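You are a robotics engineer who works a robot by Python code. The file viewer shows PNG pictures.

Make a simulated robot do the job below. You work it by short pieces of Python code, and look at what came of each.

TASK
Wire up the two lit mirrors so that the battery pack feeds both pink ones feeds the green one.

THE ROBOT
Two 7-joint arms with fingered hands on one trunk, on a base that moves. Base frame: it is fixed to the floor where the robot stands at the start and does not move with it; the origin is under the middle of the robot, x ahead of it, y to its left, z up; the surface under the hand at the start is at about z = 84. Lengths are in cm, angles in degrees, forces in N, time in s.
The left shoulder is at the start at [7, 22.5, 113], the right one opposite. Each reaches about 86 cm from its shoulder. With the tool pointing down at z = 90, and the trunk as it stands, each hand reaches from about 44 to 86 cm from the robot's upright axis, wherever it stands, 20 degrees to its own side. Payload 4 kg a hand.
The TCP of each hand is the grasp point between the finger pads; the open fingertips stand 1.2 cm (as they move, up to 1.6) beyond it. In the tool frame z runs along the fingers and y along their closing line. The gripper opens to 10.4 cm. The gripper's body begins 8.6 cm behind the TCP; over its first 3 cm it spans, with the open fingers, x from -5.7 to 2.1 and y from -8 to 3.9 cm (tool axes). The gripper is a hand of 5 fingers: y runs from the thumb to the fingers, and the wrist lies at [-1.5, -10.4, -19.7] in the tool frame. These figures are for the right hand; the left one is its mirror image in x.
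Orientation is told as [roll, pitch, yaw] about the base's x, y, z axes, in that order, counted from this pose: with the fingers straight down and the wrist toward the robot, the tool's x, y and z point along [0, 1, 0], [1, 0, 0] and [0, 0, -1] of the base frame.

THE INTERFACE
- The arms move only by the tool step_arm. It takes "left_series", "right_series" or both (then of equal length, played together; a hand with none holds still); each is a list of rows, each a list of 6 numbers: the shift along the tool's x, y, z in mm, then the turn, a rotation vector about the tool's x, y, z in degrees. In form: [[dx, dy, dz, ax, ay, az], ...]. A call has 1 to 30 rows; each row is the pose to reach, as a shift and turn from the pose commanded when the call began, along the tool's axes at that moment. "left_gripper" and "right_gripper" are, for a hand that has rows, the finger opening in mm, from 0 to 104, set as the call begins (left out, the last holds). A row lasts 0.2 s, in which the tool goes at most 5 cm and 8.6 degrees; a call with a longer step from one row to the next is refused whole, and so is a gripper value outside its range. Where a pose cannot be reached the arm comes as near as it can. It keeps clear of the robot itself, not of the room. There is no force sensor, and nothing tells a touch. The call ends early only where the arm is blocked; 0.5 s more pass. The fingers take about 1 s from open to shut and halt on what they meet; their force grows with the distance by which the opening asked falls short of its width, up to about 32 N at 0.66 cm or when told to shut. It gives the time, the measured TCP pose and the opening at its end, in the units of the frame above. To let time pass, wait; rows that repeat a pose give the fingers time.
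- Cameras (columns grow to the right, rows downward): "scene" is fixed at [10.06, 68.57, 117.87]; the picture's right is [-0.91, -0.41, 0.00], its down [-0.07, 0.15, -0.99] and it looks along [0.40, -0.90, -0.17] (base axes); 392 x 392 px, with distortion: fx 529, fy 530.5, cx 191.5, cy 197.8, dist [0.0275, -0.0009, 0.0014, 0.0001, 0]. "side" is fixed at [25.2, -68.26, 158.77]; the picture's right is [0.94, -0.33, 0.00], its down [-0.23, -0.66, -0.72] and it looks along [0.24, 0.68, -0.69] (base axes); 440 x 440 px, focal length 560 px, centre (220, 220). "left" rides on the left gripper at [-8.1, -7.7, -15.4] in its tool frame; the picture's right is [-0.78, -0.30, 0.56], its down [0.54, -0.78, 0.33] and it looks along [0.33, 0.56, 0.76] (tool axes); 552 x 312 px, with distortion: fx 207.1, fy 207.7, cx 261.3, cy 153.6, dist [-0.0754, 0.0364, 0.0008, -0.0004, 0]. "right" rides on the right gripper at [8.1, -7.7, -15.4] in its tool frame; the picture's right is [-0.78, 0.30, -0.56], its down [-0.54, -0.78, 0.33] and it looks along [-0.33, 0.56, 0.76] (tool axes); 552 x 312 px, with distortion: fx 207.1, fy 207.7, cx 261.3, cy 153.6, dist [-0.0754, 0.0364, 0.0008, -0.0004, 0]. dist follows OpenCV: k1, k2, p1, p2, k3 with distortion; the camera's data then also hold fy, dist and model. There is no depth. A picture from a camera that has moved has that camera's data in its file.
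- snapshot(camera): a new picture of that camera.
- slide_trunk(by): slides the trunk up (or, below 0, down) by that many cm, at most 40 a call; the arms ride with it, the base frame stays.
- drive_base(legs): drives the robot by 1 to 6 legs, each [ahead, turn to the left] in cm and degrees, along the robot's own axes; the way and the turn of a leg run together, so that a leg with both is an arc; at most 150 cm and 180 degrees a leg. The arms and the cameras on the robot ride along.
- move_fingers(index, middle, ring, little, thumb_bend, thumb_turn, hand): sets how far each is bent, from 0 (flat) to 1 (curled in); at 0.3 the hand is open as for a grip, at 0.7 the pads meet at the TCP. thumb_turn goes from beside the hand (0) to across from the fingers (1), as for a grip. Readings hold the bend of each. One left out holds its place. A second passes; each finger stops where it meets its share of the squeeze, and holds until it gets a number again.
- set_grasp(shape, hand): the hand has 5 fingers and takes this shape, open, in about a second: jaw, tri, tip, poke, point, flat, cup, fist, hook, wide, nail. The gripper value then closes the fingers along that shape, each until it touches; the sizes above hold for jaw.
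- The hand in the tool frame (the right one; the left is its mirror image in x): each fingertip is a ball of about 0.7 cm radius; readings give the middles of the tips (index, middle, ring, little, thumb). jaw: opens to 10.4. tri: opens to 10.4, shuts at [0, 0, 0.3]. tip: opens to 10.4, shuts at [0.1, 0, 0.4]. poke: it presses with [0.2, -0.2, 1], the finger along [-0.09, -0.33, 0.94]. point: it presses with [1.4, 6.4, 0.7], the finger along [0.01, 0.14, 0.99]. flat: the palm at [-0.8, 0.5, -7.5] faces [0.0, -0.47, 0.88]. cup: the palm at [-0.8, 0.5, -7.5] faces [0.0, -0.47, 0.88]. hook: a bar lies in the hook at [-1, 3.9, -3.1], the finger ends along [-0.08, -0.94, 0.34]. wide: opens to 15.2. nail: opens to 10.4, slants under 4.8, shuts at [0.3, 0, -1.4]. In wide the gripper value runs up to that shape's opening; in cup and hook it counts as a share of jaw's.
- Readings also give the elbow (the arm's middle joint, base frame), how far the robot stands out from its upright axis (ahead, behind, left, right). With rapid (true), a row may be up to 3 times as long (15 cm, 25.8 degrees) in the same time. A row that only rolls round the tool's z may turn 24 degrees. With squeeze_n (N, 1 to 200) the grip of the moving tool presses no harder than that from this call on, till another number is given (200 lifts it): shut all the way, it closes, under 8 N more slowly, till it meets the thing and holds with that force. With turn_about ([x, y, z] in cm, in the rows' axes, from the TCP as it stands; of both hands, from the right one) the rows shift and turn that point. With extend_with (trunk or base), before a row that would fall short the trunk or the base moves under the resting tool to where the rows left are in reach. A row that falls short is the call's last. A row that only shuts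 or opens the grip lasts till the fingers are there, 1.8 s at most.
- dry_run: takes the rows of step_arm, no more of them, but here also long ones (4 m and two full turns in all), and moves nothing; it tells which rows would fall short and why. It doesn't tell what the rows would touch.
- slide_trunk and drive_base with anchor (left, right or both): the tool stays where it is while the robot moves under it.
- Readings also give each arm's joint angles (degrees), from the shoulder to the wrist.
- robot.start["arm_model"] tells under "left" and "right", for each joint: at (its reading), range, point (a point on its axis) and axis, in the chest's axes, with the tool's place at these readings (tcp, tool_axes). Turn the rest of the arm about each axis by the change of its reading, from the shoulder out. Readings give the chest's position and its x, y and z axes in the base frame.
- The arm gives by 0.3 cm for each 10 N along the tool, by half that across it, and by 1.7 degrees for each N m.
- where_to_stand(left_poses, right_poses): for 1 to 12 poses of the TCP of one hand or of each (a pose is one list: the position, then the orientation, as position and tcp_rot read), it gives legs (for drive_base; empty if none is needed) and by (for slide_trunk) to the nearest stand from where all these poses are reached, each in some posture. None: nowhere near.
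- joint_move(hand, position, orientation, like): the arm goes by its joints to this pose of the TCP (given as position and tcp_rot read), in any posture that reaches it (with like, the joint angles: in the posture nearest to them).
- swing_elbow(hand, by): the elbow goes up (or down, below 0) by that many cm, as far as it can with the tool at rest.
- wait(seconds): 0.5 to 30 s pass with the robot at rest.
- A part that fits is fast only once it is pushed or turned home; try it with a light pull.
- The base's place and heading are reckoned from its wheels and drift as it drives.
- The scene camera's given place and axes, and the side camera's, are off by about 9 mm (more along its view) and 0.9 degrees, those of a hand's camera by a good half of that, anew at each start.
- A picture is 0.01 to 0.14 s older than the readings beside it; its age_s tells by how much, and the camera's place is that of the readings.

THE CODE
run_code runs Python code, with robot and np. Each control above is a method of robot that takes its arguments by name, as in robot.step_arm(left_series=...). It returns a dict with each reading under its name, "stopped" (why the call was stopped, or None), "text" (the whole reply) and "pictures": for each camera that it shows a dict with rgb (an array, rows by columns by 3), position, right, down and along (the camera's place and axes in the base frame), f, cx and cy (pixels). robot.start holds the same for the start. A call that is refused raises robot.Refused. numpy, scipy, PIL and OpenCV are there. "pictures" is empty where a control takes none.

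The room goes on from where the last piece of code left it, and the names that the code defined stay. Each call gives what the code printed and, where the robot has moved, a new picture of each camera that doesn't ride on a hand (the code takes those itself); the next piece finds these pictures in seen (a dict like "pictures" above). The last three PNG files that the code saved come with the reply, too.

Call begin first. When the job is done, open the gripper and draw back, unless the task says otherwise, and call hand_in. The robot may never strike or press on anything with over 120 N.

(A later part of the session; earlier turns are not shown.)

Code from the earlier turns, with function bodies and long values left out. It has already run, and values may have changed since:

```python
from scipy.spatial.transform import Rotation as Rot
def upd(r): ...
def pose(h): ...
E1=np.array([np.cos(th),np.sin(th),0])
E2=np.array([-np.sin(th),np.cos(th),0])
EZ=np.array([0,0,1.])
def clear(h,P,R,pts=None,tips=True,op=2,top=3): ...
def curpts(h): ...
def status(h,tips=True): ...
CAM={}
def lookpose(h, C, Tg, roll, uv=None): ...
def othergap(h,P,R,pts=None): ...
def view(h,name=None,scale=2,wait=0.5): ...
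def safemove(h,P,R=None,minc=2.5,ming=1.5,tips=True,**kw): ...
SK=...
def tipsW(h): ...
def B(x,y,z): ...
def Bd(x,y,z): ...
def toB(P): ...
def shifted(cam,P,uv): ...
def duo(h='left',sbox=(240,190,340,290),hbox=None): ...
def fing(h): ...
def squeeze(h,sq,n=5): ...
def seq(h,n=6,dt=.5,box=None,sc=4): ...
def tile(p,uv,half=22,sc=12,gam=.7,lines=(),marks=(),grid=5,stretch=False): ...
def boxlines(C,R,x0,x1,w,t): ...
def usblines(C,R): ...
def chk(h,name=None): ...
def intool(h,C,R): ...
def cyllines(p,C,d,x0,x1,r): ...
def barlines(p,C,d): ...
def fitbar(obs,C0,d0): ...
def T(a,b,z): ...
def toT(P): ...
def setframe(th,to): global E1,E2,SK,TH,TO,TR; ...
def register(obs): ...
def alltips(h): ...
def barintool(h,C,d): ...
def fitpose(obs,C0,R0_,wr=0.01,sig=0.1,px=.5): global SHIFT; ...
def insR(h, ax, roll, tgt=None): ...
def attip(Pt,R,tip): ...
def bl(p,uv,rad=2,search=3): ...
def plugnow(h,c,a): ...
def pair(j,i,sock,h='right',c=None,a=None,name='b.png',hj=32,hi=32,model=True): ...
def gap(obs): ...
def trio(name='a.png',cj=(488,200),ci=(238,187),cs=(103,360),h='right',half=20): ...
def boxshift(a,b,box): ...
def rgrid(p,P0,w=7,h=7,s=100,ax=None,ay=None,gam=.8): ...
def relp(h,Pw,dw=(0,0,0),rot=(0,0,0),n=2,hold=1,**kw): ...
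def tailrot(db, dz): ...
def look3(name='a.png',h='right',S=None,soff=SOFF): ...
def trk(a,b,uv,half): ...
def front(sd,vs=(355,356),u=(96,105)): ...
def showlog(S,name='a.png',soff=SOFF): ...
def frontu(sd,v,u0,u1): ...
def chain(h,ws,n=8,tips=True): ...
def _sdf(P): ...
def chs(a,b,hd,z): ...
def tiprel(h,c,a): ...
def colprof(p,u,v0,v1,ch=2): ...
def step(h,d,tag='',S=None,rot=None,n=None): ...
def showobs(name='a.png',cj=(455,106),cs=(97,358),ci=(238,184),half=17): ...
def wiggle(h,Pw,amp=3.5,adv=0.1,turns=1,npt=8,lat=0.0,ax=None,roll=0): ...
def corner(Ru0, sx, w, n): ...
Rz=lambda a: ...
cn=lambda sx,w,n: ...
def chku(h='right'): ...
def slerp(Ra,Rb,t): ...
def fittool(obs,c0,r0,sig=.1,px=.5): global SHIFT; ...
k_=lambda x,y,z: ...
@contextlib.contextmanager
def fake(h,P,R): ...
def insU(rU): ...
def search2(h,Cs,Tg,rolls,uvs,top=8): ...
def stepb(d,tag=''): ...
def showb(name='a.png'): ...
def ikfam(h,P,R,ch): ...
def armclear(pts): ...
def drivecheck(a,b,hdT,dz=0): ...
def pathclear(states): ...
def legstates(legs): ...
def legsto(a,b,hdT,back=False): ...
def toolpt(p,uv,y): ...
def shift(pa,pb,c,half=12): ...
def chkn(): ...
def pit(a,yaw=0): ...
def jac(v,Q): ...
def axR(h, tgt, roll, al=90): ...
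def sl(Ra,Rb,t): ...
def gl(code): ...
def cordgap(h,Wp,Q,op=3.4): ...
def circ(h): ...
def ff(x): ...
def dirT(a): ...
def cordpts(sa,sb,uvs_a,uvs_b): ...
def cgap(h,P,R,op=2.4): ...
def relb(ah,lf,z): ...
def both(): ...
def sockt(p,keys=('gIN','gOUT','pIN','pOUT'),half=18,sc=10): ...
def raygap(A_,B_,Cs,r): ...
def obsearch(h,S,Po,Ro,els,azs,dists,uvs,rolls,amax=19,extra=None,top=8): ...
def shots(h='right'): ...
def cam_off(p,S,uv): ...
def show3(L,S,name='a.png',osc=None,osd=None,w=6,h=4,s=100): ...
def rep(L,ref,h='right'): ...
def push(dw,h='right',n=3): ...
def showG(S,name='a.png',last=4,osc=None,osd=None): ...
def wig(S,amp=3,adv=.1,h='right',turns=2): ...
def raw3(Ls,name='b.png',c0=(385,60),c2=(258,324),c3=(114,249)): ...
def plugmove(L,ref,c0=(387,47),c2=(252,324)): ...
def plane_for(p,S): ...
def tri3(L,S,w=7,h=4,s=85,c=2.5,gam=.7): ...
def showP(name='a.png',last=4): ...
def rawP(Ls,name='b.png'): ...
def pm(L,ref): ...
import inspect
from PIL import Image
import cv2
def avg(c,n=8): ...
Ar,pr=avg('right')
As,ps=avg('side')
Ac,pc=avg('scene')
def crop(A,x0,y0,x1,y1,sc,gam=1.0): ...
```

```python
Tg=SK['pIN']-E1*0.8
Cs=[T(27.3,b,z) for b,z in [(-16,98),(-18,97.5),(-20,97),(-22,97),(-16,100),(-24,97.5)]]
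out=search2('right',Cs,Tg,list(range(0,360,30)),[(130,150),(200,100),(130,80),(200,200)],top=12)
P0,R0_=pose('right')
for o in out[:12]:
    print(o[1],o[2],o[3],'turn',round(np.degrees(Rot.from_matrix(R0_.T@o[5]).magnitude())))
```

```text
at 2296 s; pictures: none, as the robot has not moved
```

```python
P0,Rr=pose('right')
print(toT(P0+Rr@CAM['right'][0]))
for C in [T(27.3,-22,97),T(27.3,-16,100),T(27,-28,97.5),T(26,-20,97),T(25,-18,96)]:
    best=[]
    for uv in [(130,150),(200,100),(130,80),(200,200),(60,100),(60,200)]:
        for roll in range(0,360,20):
            P,R=lookpose('right',C,Tg,roll,uv)
            c=clear('right',P,R,None,True,1.3)[0]
            best.append((c[0],c,uv,roll,round(np.degrees(Rot.from_matrix(Rr.T@R).magnitude()))))
    best.sort(key=lambda x:-x[0])
    print(toT(C).round(),best[:3])
# pure translations
for d in [(0,5,0),(0,8,0),(0,10,0),(0,10,-2),(0,12,-2),(0,14,-2),(0,14,0),(-1,14,-2),(0,16,-1)]:
    P=P0+E1*d[0]+E2*d[1]+EZ*d[2]
    print(d,clear('right',P,Rr,None,True,1.3), othergap('right',P,Rr,curpts('right')))
```

```text
[ 27.74 -39.86  99.95]
[ 27. -22.  97.] [(2.4, (2.4, 'pdisc', 'cam'), (130, 80), 120, 51), (2.4, (2.4, 'pdisc', 'cam'), (60, 100), 120, 61), (2.4, (2.4, 'pdisc', 'cam'), (60, 100), 140, 48)]
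[ 27. -16. 100.] [(2.4, (2.4, 'pdisc', 'cam'), (130, 80), 40, 78), (2.4, (2.4, 'pdisc', 'cam'), (60, 100), 20, 102), (2.4, (2.4, 'pdisc', 'cam'), (60, 100), 40, 90)]
[ 27. -28.  98.] [(3.4, (3.4, 'pdisc', 'cam'), (130, 150), 140, 34), (3.4, (3.4, 'pdisc', 'cam'), (130, 150), 160, 28), (3.4, (3.4, 'pdisc', 'cam'), (130, 150), 180, 34)]
[ 26. -20.  97.] [(3.6, (3.6, 'pbox', 'cam'), (130, 150), 140, 57), (3.6, (3.6, 'pbox', 'cam'), (130, 150), 160, 58), (3.6, (3.6, 'pdisc', 'cam'), (130, 80), 120, 49)]
[ 25. -18.  96.] [(3.2, (3.2, 'pbox', 'cam'), (130, 150), 100, 70), (3.2, (3.2, 'pbox', 'cam'), (130, 150), 120, 67), (3.2, (3.2, 'pbox', 'cam'), (130, 80), 80, 66)]
(0, 5, 0) [(6.6, 'pdisc', 'cam'), (9.8, 'pbox', 'kn1'), (11.4, 'table', 'kn1')] 23.0
(0, 8, 0) [(4.2, 'pdisc', 'cam'), (8.2, 'pbox', 'cam'), (10.5, 'pstem', 'cam')] 20.1
(0, 10, 0) [(2.9, 'pdisc', 'cam'), (7.2, 'pbox', 'cam'), (8.8, 'pstem', 'cam')] 18.1
(0, 10, -2) [(3.5, 'pdisc', 'cam'), (5.5, 'pbox', 'cam'), (8.4, 'pstem', 'cam')] 18.5
(0, 12, -2) [(2.5, 'pdisc', 'cam'), (4.6, 'pbox', 'cam'), (6.7, 'pstem', 'cam')] 16.6
(0, 14, -2) [(2.0, 'pdisc', 'cam'), (4.3, 'pbox', 'cam'), (5.0, 'pstem', 'cam')] 14.6
(0, 14, 0) [(1.9, 'pdisc', 'cam'), (5.5, 'pstem', 'cam'), (6.3, 'pbox', 'cam')] 14.3
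(-1, 14, -2) [(3.0, 'pdisc', 'cam'), (4.4, 'pbox', 'cam'), (5.7, 'pstem', 'cam')] 14.5
(0, 16, -1) [(1.9, 'pdisc', 'cam'), (3.9, 'pstem', 'cam'), (5.3, 'pbox', 'cam')] 12.6
at 2296 s; pictures: none, as the robot has not moved
```

```python
Cs=[T(26.0,-21,97),T(26.3,-24,97),T(26.5,-27,97)]
out=search2('right',Cs,Tg,list(range(120,221,20)),[(130,150),(200,150),(130,80),(200,100)],top=0)
for o in out[:40]:
    print(o[1],o[2],o[3],toT(o[4]).round(1),o[6],'og',o[7],'m',o[8],'turn',round(np.degrees(Rot.from_matrix(Rr.T@o[5]).magnitude())), 'wristz',toT(o[4]+o[5]@np.array([-1.5,-10.4,-19.7])).round(0))
```

```text
[ 27. -27.  97.] (130, 80) 120 [ 15.4 -17.9  84.4] (3.7, 'pbox', 'cam') og 24.5 m 40 turn 41 wristz [ 19. -35.  99.]
[ 26. -21.  97.] (130, 150) 140 [ 17.7 -13.4  81.5] (3.6, 'pbox', 'cam') og 20.0 m 17 turn 52 wristz [ 17. -21. 102.]
[ 26. -21.  97.] (130, 150) 160 [ 18.  -10.2  83.4] (3.6, 'pbox', 'cam') og 17.1 m 1 turn 52 wristz [ 18. -19. 104.]
[ 26. -21.  97.] (130, 150) 180 [19.5 -7.4 85.3] (3.6, 'pbox', 'cam') og 14.2 m 1 turn 59 wristz [ 20. -17. 105.]
[ 26. -21.  97.] (130, 80) 120 [ 15.5 -14.6  82.4] (3.6, 'pdisc', 'cam') og 22.6 m 36 turn 47 wristz [ 17. -26. 101.]
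[ 26. -21.  97.] (130, 80) 140 [ 15.7 -10.8  84.6] (3.6, 'pdisc', 'cam') og 18.4 m 27 turn 37 wristz [ 17. -24. 103.]
[ 26. -21.  97.] (130, 80) 160 [17.4 -7.3 86.8] (3.6, 'pdisc', 'cam') og 15.1 m 7 turn 37 wristz [ 18. -21. 104.]
[ 26. -21.  97.] (130, 80) 180 [20.3 -4.7 88.8] (3.6, 'pdisc', 'cam') og 12.9 m 1 turn 46 wristz [ 19. -20. 105.]
[ 26. -21.  97.] (130, 80) 200 [24.2 -3.2 90.3] (3.6, 'pdisc', 'cam') og 9.9 m 1 turn 60 wristz [ 22. -18. 106.]
[ 27. -27.  97.] (130, 150) 140 [ 17.3 -16.1  84.3] (3.6, 'pdisc', 'cam') og 22.9 m 45 turn 35 wristz [ 17. -31. 101.]
[ 27. -27.  97.] (130, 150) 160 [ 16.9 -13.7  87.1] (3.6, 'pdisc', 'cam') og 19.6 m 26 turn 29 wristz [ 18. -29. 103.]
[ 27. -27.  97.] (130, 150) 180 [ 17.8 -11.5  90. ] (3.6, 'pdisc', 'cam') og 17.1 m 8 turn 36 wristz [ 20. -28. 105.]
[ 27. -27.  97.] (130, 150) 200 [19.9 -9.7 92.5] (3.6, 'pdisc', 'cam') og 15.2 m 1 turn 50 wristz [ 22. -27. 107.]
[ 27. -27.  97.] (130, 80) 140 [ 14.7 -15.1  87.8] (3.6, 'pdisc', 'cam') og 20.4 m 41 turn 23 wristz [ 18. -33. 101.]
[ 27. -27.  97.] (130, 80) 160 [ 15.6 -12.4  91.2] (3.6, 'pdisc', 'cam') og 16.8 m 38 turn 14 wristz [ 18. -31. 103.]
[ 27. -27.  97.] (130, 80) 180 [ 17.9 -10.1  94.3] (3.6, 'pdisc', 'cam') og 14.8 m 18 turn 25 wristz [ 19. -30. 105.]
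[ 27. -27.  97.] (130, 80) 200 [21.4 -8.6 96.6] (3.6, 'pdisc', 'cam') og 13.5 m 1 turn 43 wristz [ 21. -29. 106.]
[ 27. -27.  97.] (200, 100) 140 [ 18.8 -11.7  88.5] (3.6, 'pdisc', 'cam') og 17.9 m 50 turn 24 wristz [ 17. -31.  99.]
[ 27. -27.  97.] (200, 100) 160 [ 20.4 -10.   90.8] (3.6, 'pdisc', 'cam') og 16.2 m 28 turn 21 wristz [ 17. -29. 102.]
[ 27. -27.  97.] (200, 100) 180 [22.8 -8.8 92.6] (3.6, 'pdisc', 'cam') og 15.5 m 5 turn 33 wristz [ 18. -27. 104.]
[ 27. -27.  97.] (200, 100) 200 [25.8 -8.2 93.6] (3.6, 'pdisc', 'cam') og 13.7 m 1 turn 51 wristz [ 20. -26. 106.]
[ 26. -24.  97.] (130, 80) 120 [ 15.4 -16.3  83.3] (3.4, 'pdisc', 'cam') og 23.6 m 40 turn 43 wristz [ 18. -31. 100.]
[ 26. -24.  97.] (130, 80) 140 [ 15.  -13.   86.2] (3.4, 'pdisc', 'cam') og 19.1 m 41 turn 28 wristz [ 18. -29. 102.]
[ 27. -27.  97.] (200, 150) 180 [ 22.7 -10.2  88.7] (3.4, 'table', 'itip') og 18.2 m 1 turn 40 wristz [ 18. -26. 104.]
[ 26. -24.  97.] (130, 150) 140 [ 17.5 -14.6  82.9] (3.3, 'pdisc', 'cam') og 22.5 m 34 turn 42 wristz [ 17. -27. 102.]
[ 26. -24.  97.] (130, 150) 160 [ 17.3 -11.8  85.4] (3.3, 'pdisc', 'cam') og 19.1 m 15 turn 39 wristz [ 18. -25. 104.]
[ 26. -24.  97.] (130, 150) 180 [18.3 -9.3 87.8] (3.3, 'pdisc', 'cam') og 16.5 m 1 turn 45 wristz [ 20. -23. 105.]
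[ 26. -24.  97.] (130, 150) 200 [20.5 -7.2 90. ] (3.3, 'pdisc', 'cam') og 13.0 m 1 turn 58 wristz [ 22. -22. 107.]
[ 26. -24.  97.] (130, 80) 160 [16.1 -9.8 89.2] (3.3, 'pdisc', 'cam') og 15.3 m 26 turn 23 wristz [ 18. -27. 103.]
[ 26. -24.  97.] (130, 80) 180 [18.6 -7.3 91.8] (3.3, 'pdisc', 'cam') og 13.3 m 6 turn 32 wristz [ 19. -25. 105.]
[ 26. -24.  97.] (130, 80) 200 [22.2 -5.6 93.8] (3.3, 'pdisc', 'cam') og 11.0 m 1 turn 48 wristz [ 21. -24. 107.]
[ 26. -24.  97.] (200, 100) 140 [19.3 -9.8 86.4] (3.3, 'pdisc', 'cam') og 17.3 m 39 turn 29 wristz [ 16. -27. 100.]
[ 26. -24.  97.] (200, 100) 160 [21.  -7.8 88.4] (3.3, 'pdisc', 'cam') og 15.6 m 14 turn 29 wristz [ 17. -25. 102.]
[ 26. -24.  97.] (200, 100) 180 [23.5 -6.5 89.9] (3.3, 'pdisc', 'cam') og 14.6 m 1 turn 40 wristz [ 18. -23. 104.]
[ 26. -24.  97.] (200, 100) 200 [26.6 -5.9 90.8] (3.3, 'pdisc', 'cam') og 12.6 m 1 turn 57 wristz [ 21. -21. 106.]
[ 26. -21.  97.] (200, 100) 140 [20.3 -8.3 83.9] (3.2, 'table', 'kn1') og 18.1 m 18 turn 38 wristz [ 16. -22. 101.]
[ 27. -27.  97.] (200, 150) 200 [24.4 -9.4 89.9] (3.1, 'pbox', 'thumb') og 15.4 m 1 turn 55 wristz [ 21. -25. 106.]
[ 27. -27.  97.] (130, 80) 220 [25.6 -7.9 97.8] (3.1, 'pdisc', 'wrist') og 13.4 m 1 turn 62 wristz [ 24. -28. 107.]
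[ 27. -27.  97.] (200, 150) 160 [ 21.6 -11.4  87.1] (2.8, 'table', 'itip') og 19.2 m 18 turn 32 wristz [ 17. -28. 102.]
[ 26. -21.  97.] (130, 150) 120 [ 18.7 -16.6  79.9] (2.7, 'table', 'kn1') og 23.0 m 36 turn 59 wristz [ 16. -24. 101.]
at 2296 s; pictures: none, as the robot has not moved
```

```python
P,R=lookpose('right',T(26.5,-27,97),Tg,175,(130,80))
chain('right',[(P,R)])
r=safemove('right',P,R,minc=3.0,step=2.0,ang=4.0)
status('right')
pv=view('right','/tmp/v.png' if False else None)
Ar,pr=avg('right',6)
Image.fromarray(crop(Ar,0,0,552,312,2)).save('/tmp/v.png')
Image.fromarray(crop(Ar,85,35,185,125,10,0.9)).save('/tmp/z_r.png')
```

```text
right [ 17. -11.  94.] [-85.  61. 166.] 21 err 0.0 (3.6, 'pdisc', 'cam') og 15.1 [ 63.  41. -65.  91. 120. -69. 149.] [ -4. -51. 102.]
moved right err 0.2 0.2
right P [ 10.24 -15.59  93.56] T [ 17.15 -10.81  93.64] rpy [-84.7, 60.9, 165.6] op 1.27 q [62.2, 41.5, -64.0, 91.6, 119.3, -69.8, 149.6] elb [-19.6, -49.83, 101.42] [(3.7, 'pdisc', 'cam'), (3.9, 'pbox', 'cam'), (6.8, 'pstem', 'cam')]
at 2298 s; pictures: scene, side, v.png, z_r.png
```

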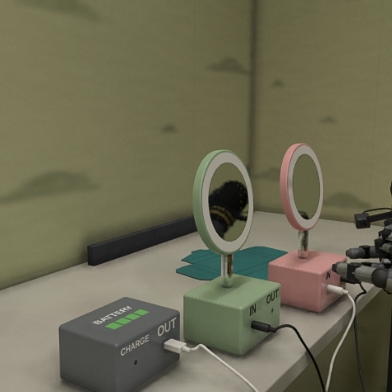

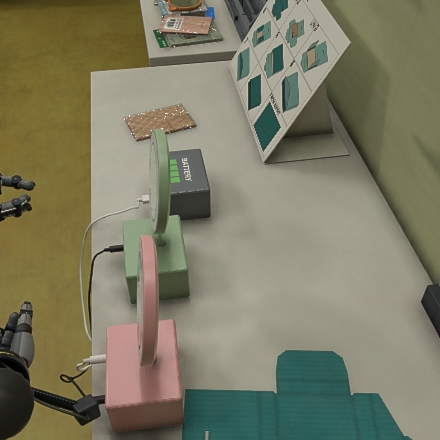

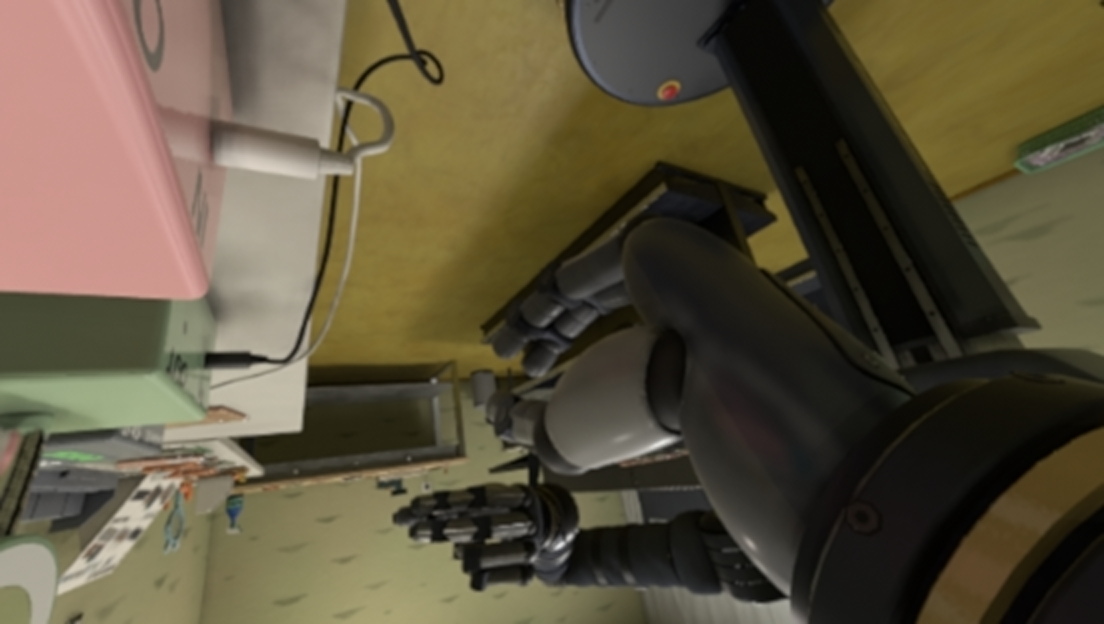

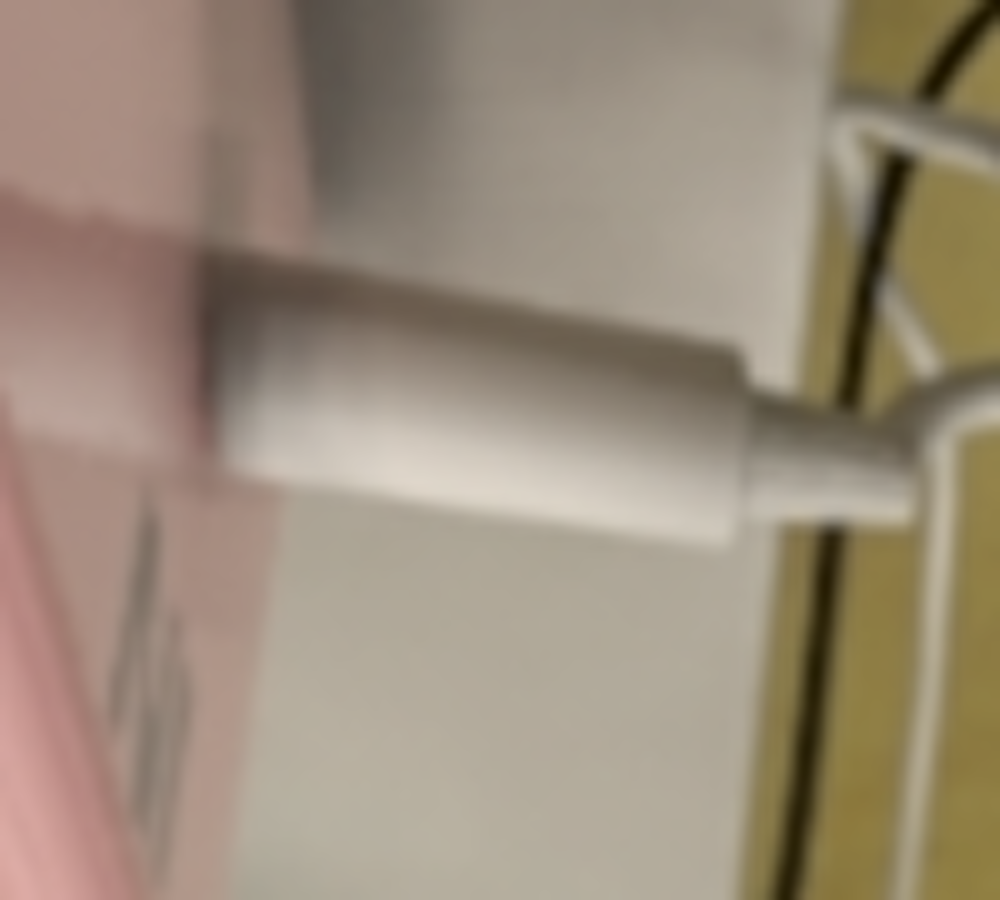

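```python
P,R=pose('right')
r=safemove('right',P-E1*8-E2*12+EZ*5,R,minc=3.0,step=2.5)
status('right')
Tg=SK['bOUT']-E1*0.8
Pl,Rl=pose('left')
print('cam now',toT(Pl+Rl@CAM['left'][0]))
Cs=[T(35.5,20,99),T(35.5,25,98),T(35,28,97)]
out=search2('left',Cs,Tg,list(range(0,360,30)),[(400,150),(400,80),(330,100)],top=0)
for o in out[:25]:
    print(o[1],o[2],o[3],toT(o[4]).round(1),o[6],'og',o[7],'m',o[8],'turn',round(np.degrees(Rot.from_matrix(Rl.T@o[5]).magnitude())))
```

```text
moved right err 0.09 0.0
right P [ -0.24 -25.41  98.61] T [  9.2  -22.78  98.69] rpy [-84.9, 60.9, 165.4] op 1.27 q [59.8, 66.6, -58.0, 108.6, 131.9, -74.8, 145.9] elb [-31.81, -56.51, 105.65] [(15.5, 'pdisc', 'cam'), (16.6, 'table', 'cam'), (17.4, 'pbox', 'cam')]
cam now [ 1.37 17.07 93.44]
[35. 28. 97.] (400, 150) 180 [27.3 12.1 89.6] (2.9, 'gbox', 'ttip') og 37.8 m 30 turn 101
at 2300 s; pictures: scene, side
```

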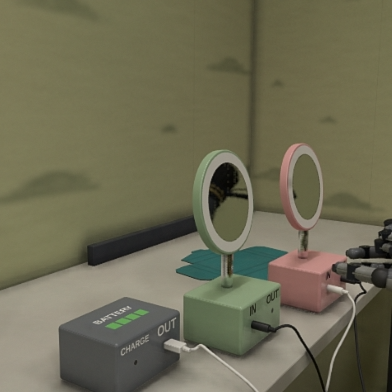

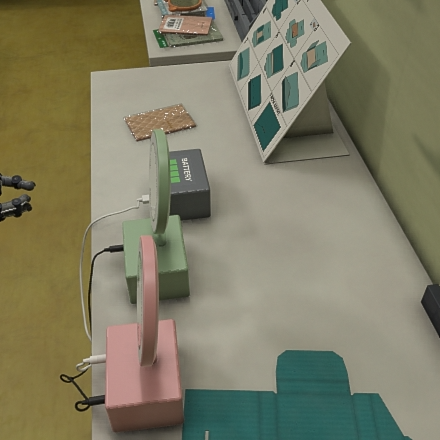

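```python
cands=[]
def scan(name,v,d=0):
    if isinstance(v,dict):
        if 'rgb' in v:
            sh=np.asarray(v['rgb']).shape
            if sh[0]==392: cands.append((name,v))
        elif d<2:
            for k,w in v.items(): scan(f'{name}[{k!r}]',w,d+1)
    elif isinstance(v,(list,tuple)) and d<2 and len(v)<400:
        for i,w in enumerate(v): scan(f'{name}[{i}]',w,d+1)
for k,v in list(globals().items()):
    if k in('cands',) or k.startswith('_'): continue
    scan(k,v)
Ac,pc=avg('scene',6)
res=[]
for n,v in cands:
    B=np.asarray(v['rgb']).astype(float)
    d=np.abs(B[335:358,160:195]-Ac[335:358,160:195]).mean()
    res.append((n,round(d,1)))
print(res)
S0=np.asarray(robot.start['pictures']['scene']['rgb']).astype(float)
top=crop(S0,40,130,392,392,2); bot=crop(Ac,40,130,392,392,2)
Image.fromarray(np.hstack([top,bot])).save('/tmp/cmp.png')
Image.fromarray(crop(Ac,145,320,215,370,14)).save('/tmp/usb.png')
```

```text
[("seen['scene']", np.float64(0.6)), ('S0', np.float64(38.4)), ("ST['pictures']['scene']", np.float64(38.4)), ('ims[0]', np.float64(22.7)), ('S1', np.float64(31.7)), ('s0', np.float64(14.4)), ('sc', np.float64(12.9)), ('log[0][2]', np.float64(55.1)), ('log[1][2]', np.float64(54.8)), ('log[2][2]', np.float64(55.8)), ('sc_', np.float64(3.7)), ('SC0', np.float64(57.6)), ('ss[0]', np.float64(14.3)), ('ss[1]', np.float64(14.3)), ('s2', np.float64(16.9)), ('sA', np.float64(13.3)), ('L1[2]', np.float64(3.7)), ('L2[2]', np.float64(3.7)), ('L3[2]', np.float64(3.7)), ('SC1', np.float64(0.8)), ('LG[0][2]', np.float64(0.8)), ('LG[1][2]', np.float64(0.8)), ('LG[2][2]', np.float64(0.7)), ('LG[3][2]', np.float64(0.7)), ('LG[4][2]', np.float64(0.8)), ('LG[5][2]', np.float64(0.8)), ('LG[6][2]', np.float64(0.7)), ('LG[7][2]', np.float64(0.8)), ('LG[8][2]', np.float64(0.8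)), ('LG[9][2]', np.float64(0.7)), ('LG[10][2]', np.float64(0.7)), ('LG[11][2]', np.float64(0.7)), ('LG[12][2]', np.float64(0.7)), ('LG[13][2]', np.float64(0.7)), ('LG[14][2]', np.float64(0.7)), ('LG[15][2]', np.float64(0.7)), ('LG[16][2]', np.float64(0.7)), ('LG[17][2]', np.float64(0.7)), ('LG[18][2]', np.float64(0.7)), ('LG[19][2]', np.float64(0.7)), ('LG[20][2]', np.float64(0.7)), ('LG[21][2]', np.float64(0.7)), ('LG[22][2]', np.float64(0.7)), ('L[2]', np.float64(0.7)), ('ref[2]', np.float64(0.7)), ('M1[2]', np.float64(0.7)), ('M2[2]', np.float64(0.8)), ('pc', np.float64(0.6))]
at 2300 s; pictures: cmp.png, usb.png
```

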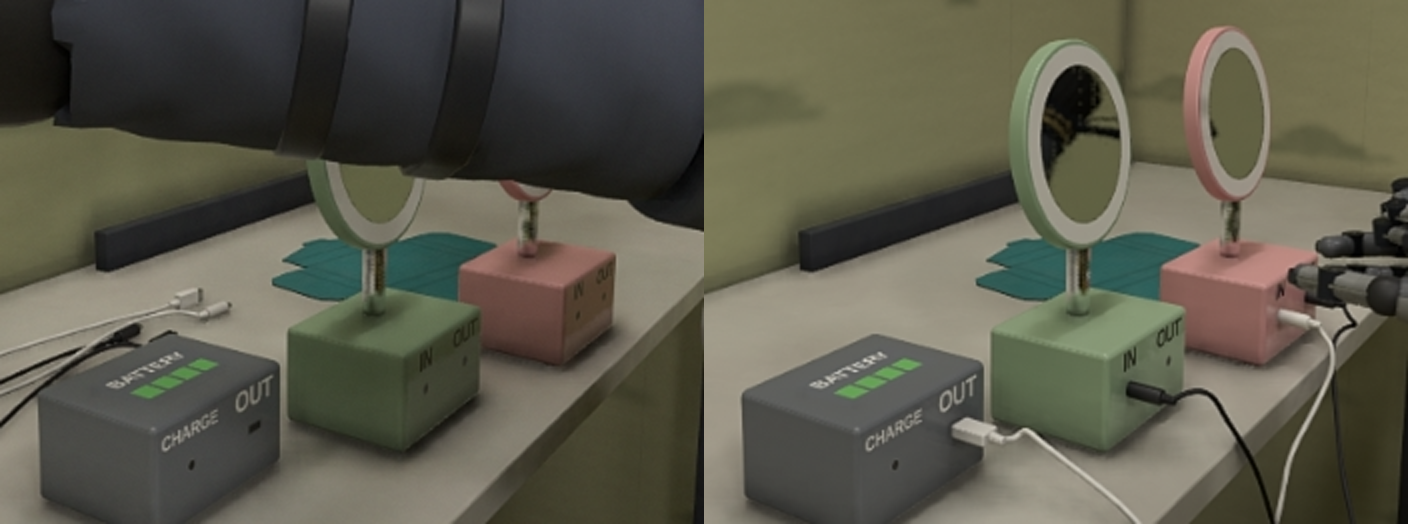

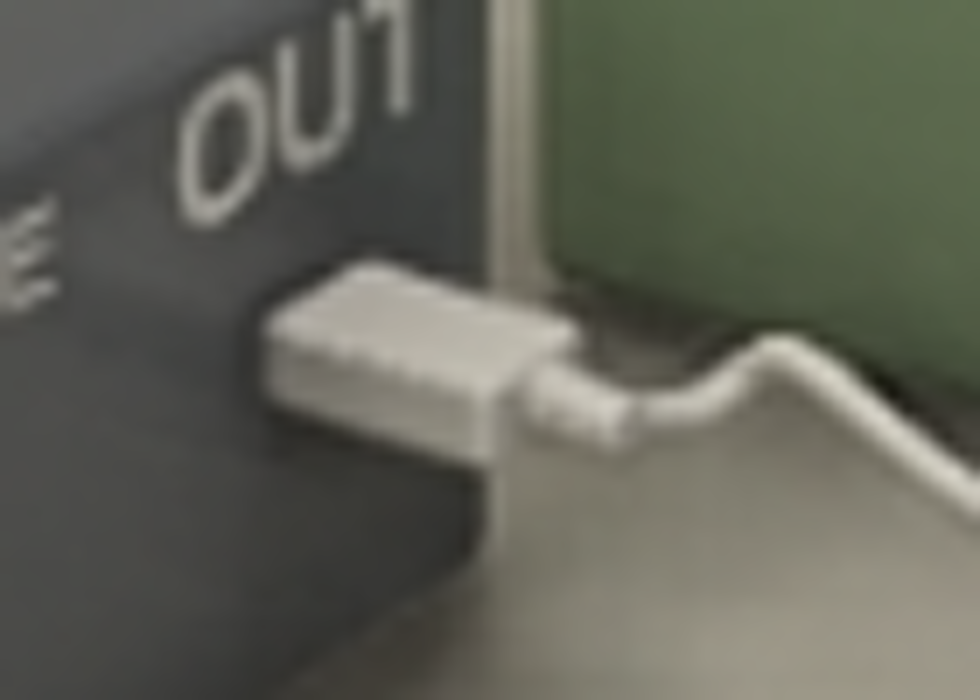

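```python
legs=[[-22,0]]
print(pathclear(legstates(legs)))
```

```text
(15.3, 'pdisc', 'r:cam', array([-35.,  -8.]), 1)
at 2300 s; pictures: none, as the robot has not moved
```

```python
r=robot.drive_base(legs=legs); upd(r); print(r['stopped'])
z=[[0,0,0,0,0,0]]*3
r=robot.step_arm(left_series=z,right_series=z,left_gripper=90,right_gripper=90); upd(r); print(r['stopped'])
r=robot.wait(seconds=10); upd(r)
status('right'); status('left')
Ac2,_=avg('scene',4); As2,_=avg('side',4)
print('scene diff at plugs',[round(np.abs(Ac2[y0:y1,x0:x1]-Ac[y0:y1,x0:x1]).mean(),1) for x0,y0,x1,y1 in [(160,335,190,358),(248,318,275,335),(325,283,345,295)]])
print('side diff at plugs',[round(np.abs(As2[y0:y1,x0:x1]-As[y0:y1,x0:x1]).mean(),1) for x0,y0,x1,y1 in [(135,192,152,206),(105,243,125,254),(85,353,107,365),(85,394,106,407)]])
Image.fromarray(crop(Ac2,40,130,392,392,3)).save('/tmp/fin.png')
pl=view('left'); pr=view('right')
Image.fromarray(np.vstack([crop(np.asarray(pl['rgb']).astype(float),0,0,552,312,2),crop(np.asarray(pr['rgb']).astype(float),0,0,552,312,2)])).save('/tmp/hands.png')
```

```text
None
None
right P [-21.86 -20.54  98.63] T [-12.96 -23.01  98.71] rpy [-84.9, 60.9, 165.5] op 8.89 q [59.7, 66.6, -58.0, 108.6, 132.0, -74.8, 145.8] elb [-53.27, -51.75, 105.66] [(18.5, 'rwall', 'elbow'), (31.0, 'table', 'cam'), (33.8, 'pbox', 'cam')]
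left P [-7.02  7.72 99.98] T [ -5.01   7.91 100.06] rpy [84.2, -0.1, -107.1] op 9.14 q [101.4, 71.1, -122.9, 133.8, -43.0, -25.5, 38.0] elb [-31.59, 51.39, 113.44] [(32.3, 'table', 'ttip'), (36.2, 'gbox', 'ttip'), (36.9, 'pbox', 'itip')]
scene diff at plugs [np.float64(0.5), np.float64(2.7), np.float64(1.8)]
side diff at plugs [np.float64(1.0), np.float64(6.0), np.float64(2.3), np.float64(1.5)]
at 2314 s; pictures: scene, side, fin.png, hands.png
```

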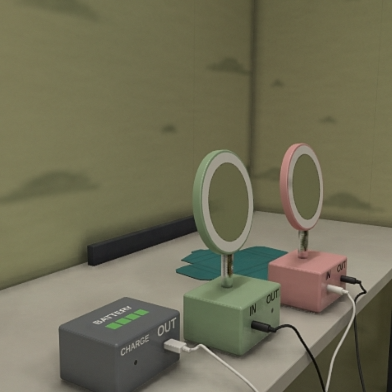

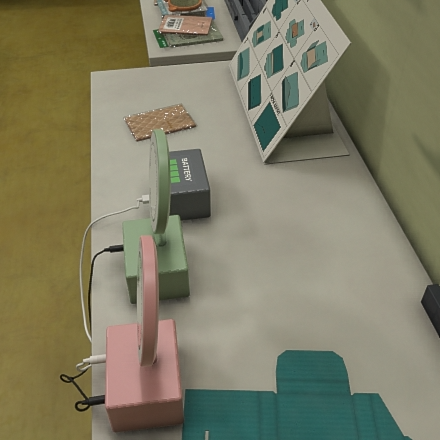

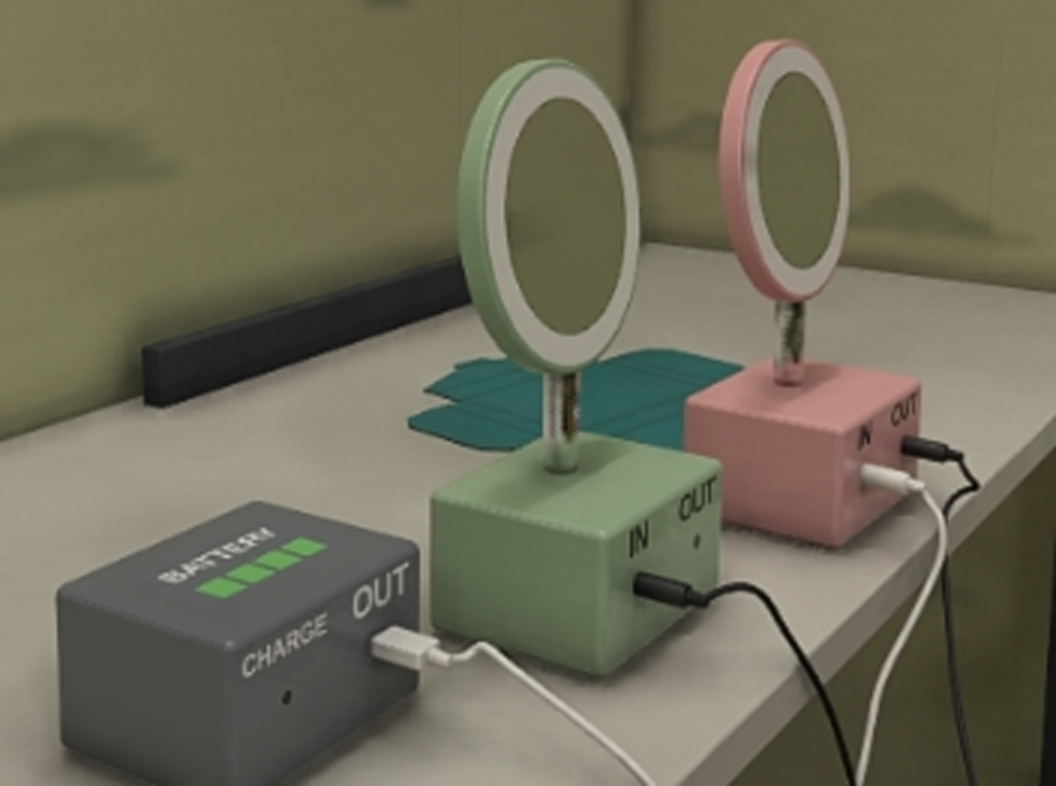

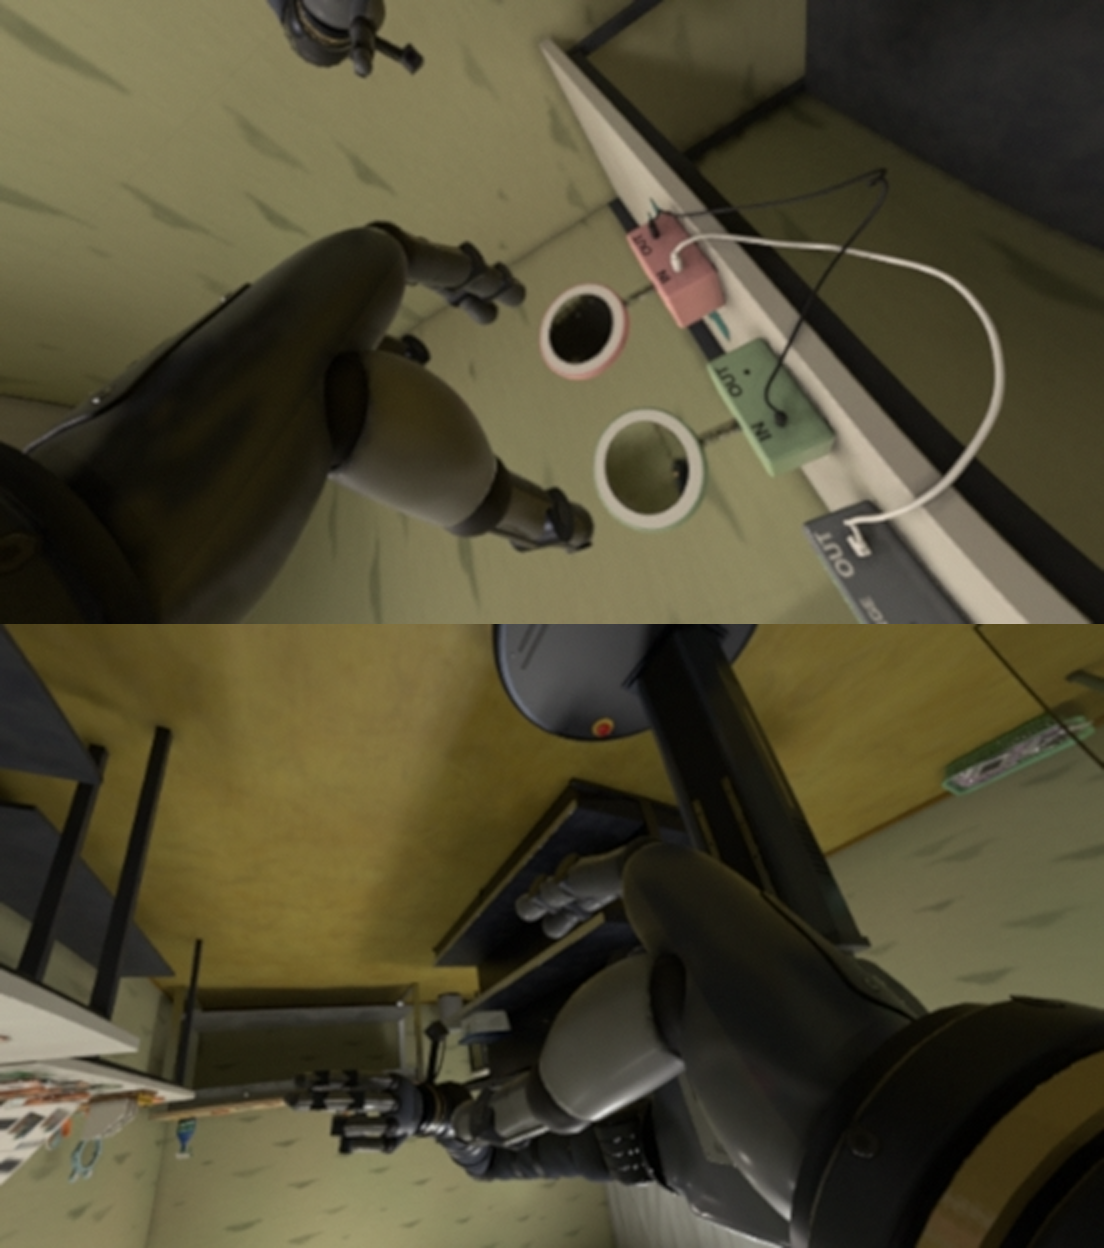

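```python
r=robot.wait(seconds=15); upd(r)
Ac3,_=avg('scene',4); As3,_=avg('side',4)
rows=[np.hstack([crop(A,92,232,132,262,12) for A in (As,As2,As3)]),np.hstack([crop(A,243,310,283,340,12) for A in (Ac,Ac2,Ac3)])]
Image.fromarray(np.vstack(rows)).save('/tmp/g.png')
np.set_printoptions(linewidth=220)
for A in (As,As2,As3):
    print(A[243:255,104:126].mean(2).round().astype(int)); print()
```

```text
[[155 155 155 155 155 153 153 154 156 157 157 157 157 158 159 159 161 163 163 142 141 148]
 [155 155 155 155 155 155 158 160 162 163 164 166 168 170 173 165 155 138 120 116 140 150]
 [154 154 154 154 159 163 162 164 144 131 117  90  88  75  63  60  59  55  54 102 142 152]
 [155 156 157 161 165 117  64  63  60  59  59  55  57  58  60  62  60  60  58  86 143 155]
 [161 168 174 166 138  76  55  58  59  61  65  68  69  66  61  54  45  39  32  76 146 157]
 [116  89  63  59  53  40  54  51  45  42  39  37  35  32  30  28  26  22  16  64 146 155]
 [ 57  35  37  31  28  24  33  31  29  27  26  24  22  21  20  19  18  15  10  59 146 152]
 [ 11  16  19  18  18  21  20  22  22  19  18  17  14  13  13  17  22  26  28  52 140 149]
 [ 66  82  81  81  82  88  34  17  29  33  37  44  45  49  55  68  83  94 109 108 133 144]
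 [171 168 165 165 165 167 101  74  99 113 124 144 146 151 156 151 145 140 136 130 126 142]
 [159 156 154 154 155 157 156 156 155 152 151 149 146 144 143 140 139 137 133 128 120 140]
 [151 152 151 151 153 151 148 147 144 141 143 140 140 136 136 133 133 132 130 129 119 139]]

[[167 166 166 166 166 166 165 166 167 168 169 168 167 168 169 169 170 172 174 146 141 148]
 [167 167 167 165 166 168 170 172 173 175 177 179 180 182 184 174 164 146 128 120 140 150]
 [166 165 165 166 172 176 173 175 155 141 125  97  94  79  66  62  62  56  57 106 143 152]
 [166 168 169 173 178 127  68  65  62  60  59  55  58  58  59  62  60  59  57  87 145 154]
 [173 179 187 179 149  80  54  57  58  61  65  69  69  66  60  54  45  39  32  78 146 157]
 [126  96  67  62  56  40  54  51  45  42  40  38  34  33  31  29  27  23  16  64 146 155]
 [ 61  34  37  29  27  22  33  32  30  28  27  24  23  22  20  20  19  17  11  60 148 152]
 [ 12  17  20  20  20  26  20  22  21  20  18  16  14  14  14  18  24  28  32  54 140 149]
 [ 73  90  88  89  90  96  36  17  30  36  40  48  49  53  59  73  89 101 118 117 135 145]
 [186 182 179 179 179 181 110  80 108 123 135 155 157 164 170 164 157 150 146 141 128 142]
 [172 169 167 166 167 170 167 168 167 164 163 162 158 157 154 153 150 150 144 138 122 141]
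 [164 165 164 164 165 164 162 159 155 154 154 152 151 148 147 145 144 143 140 140 121 140]]

[[166 166 167 166 166 165 164 166 167 168 169 168 168 168 169 170 171 172 174 146 141 148]
 [167 167 166 166 166 168 170 172 174 174 177 178 180 182 184 175 164 146 128 120 140 150]
 [166 165 165 165 171 176 173 175 155 141 126  97  94  80  66  63  62  57  56 106 143 152]
 [166 168 169 173 177 126  68  65  61  60  59  55  58  58  59  61  60  59  58  87 145 155]
 [173 181 186 179 148  80  55  57  59  61  65  69  69  65  61  54  44  39  33  78 147 157]
 [126  96  67  63  57  39  54  51  45  42  40  37  35  33  31  29  27  22  17  64 146 156]
 [ 61  34  36  30  27  22  32  32  30  28  27  24  23  22  21  20  20  16  10  60 146 152]
 [ 12  17  21  20  19  25  20  22  21  19  19  16  14  13  14  18  25  28  31  54 140 149]
 [ 73  90  89  88  90  95  37  17  31  36  40  49  50  53  59  73  90 101 119 117 135 145]
 [186 182 178 179 179 181 110  79 108 124 136 155 157 164 169 164 157 150 147 142 128 143]
 [171 169 167 166 167 170 168 168 167 164 163 162 159 156 154 152 152 149 144 141 123 141]
 [164 165 164 164 166 164 162 159 156 154 154 152 151 148 148 145 144 143 140 141 121 140]]
at 2329 s; pictures: scene, side, g.png
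```

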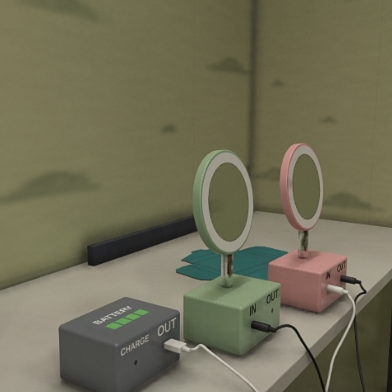

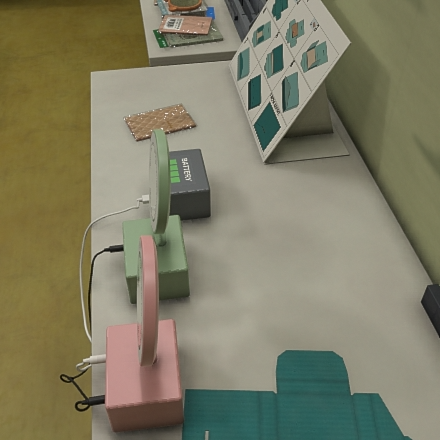

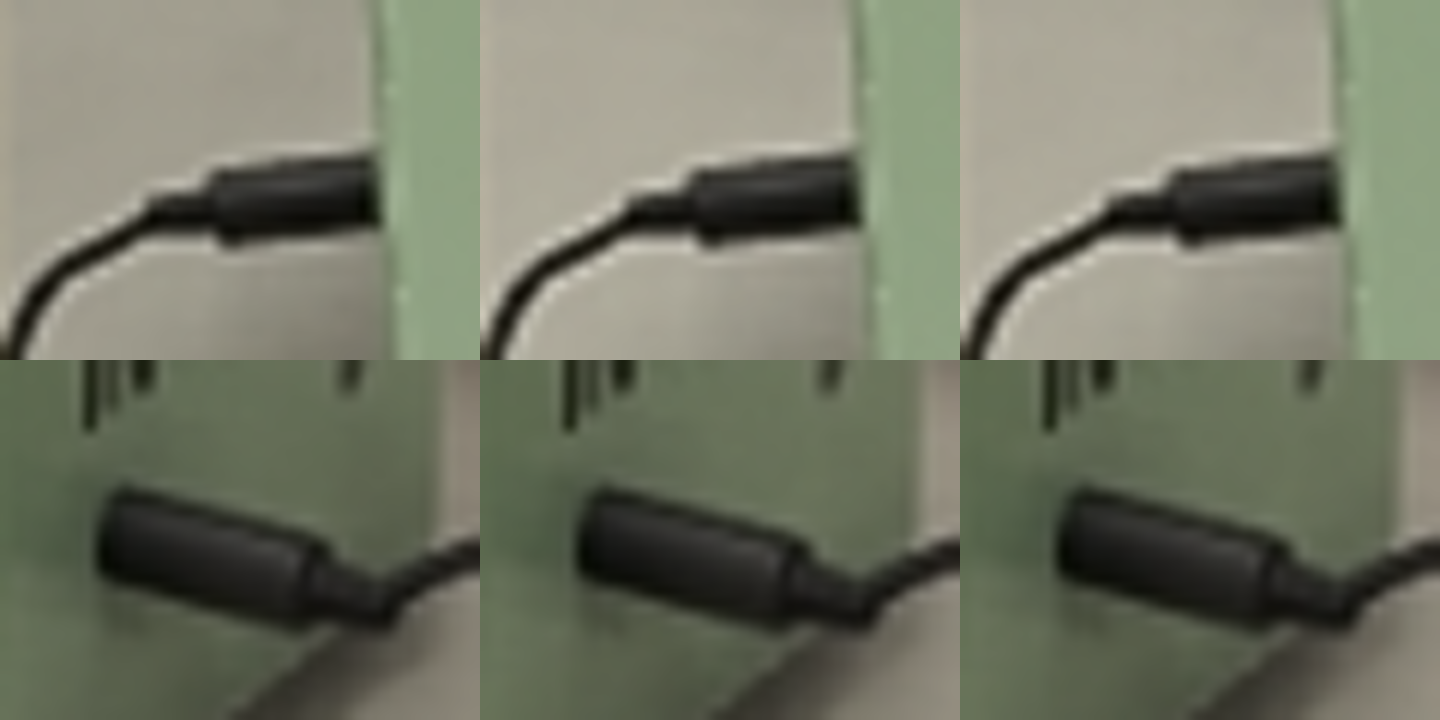

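Request:
hand_in()

```text
Handed in.
```

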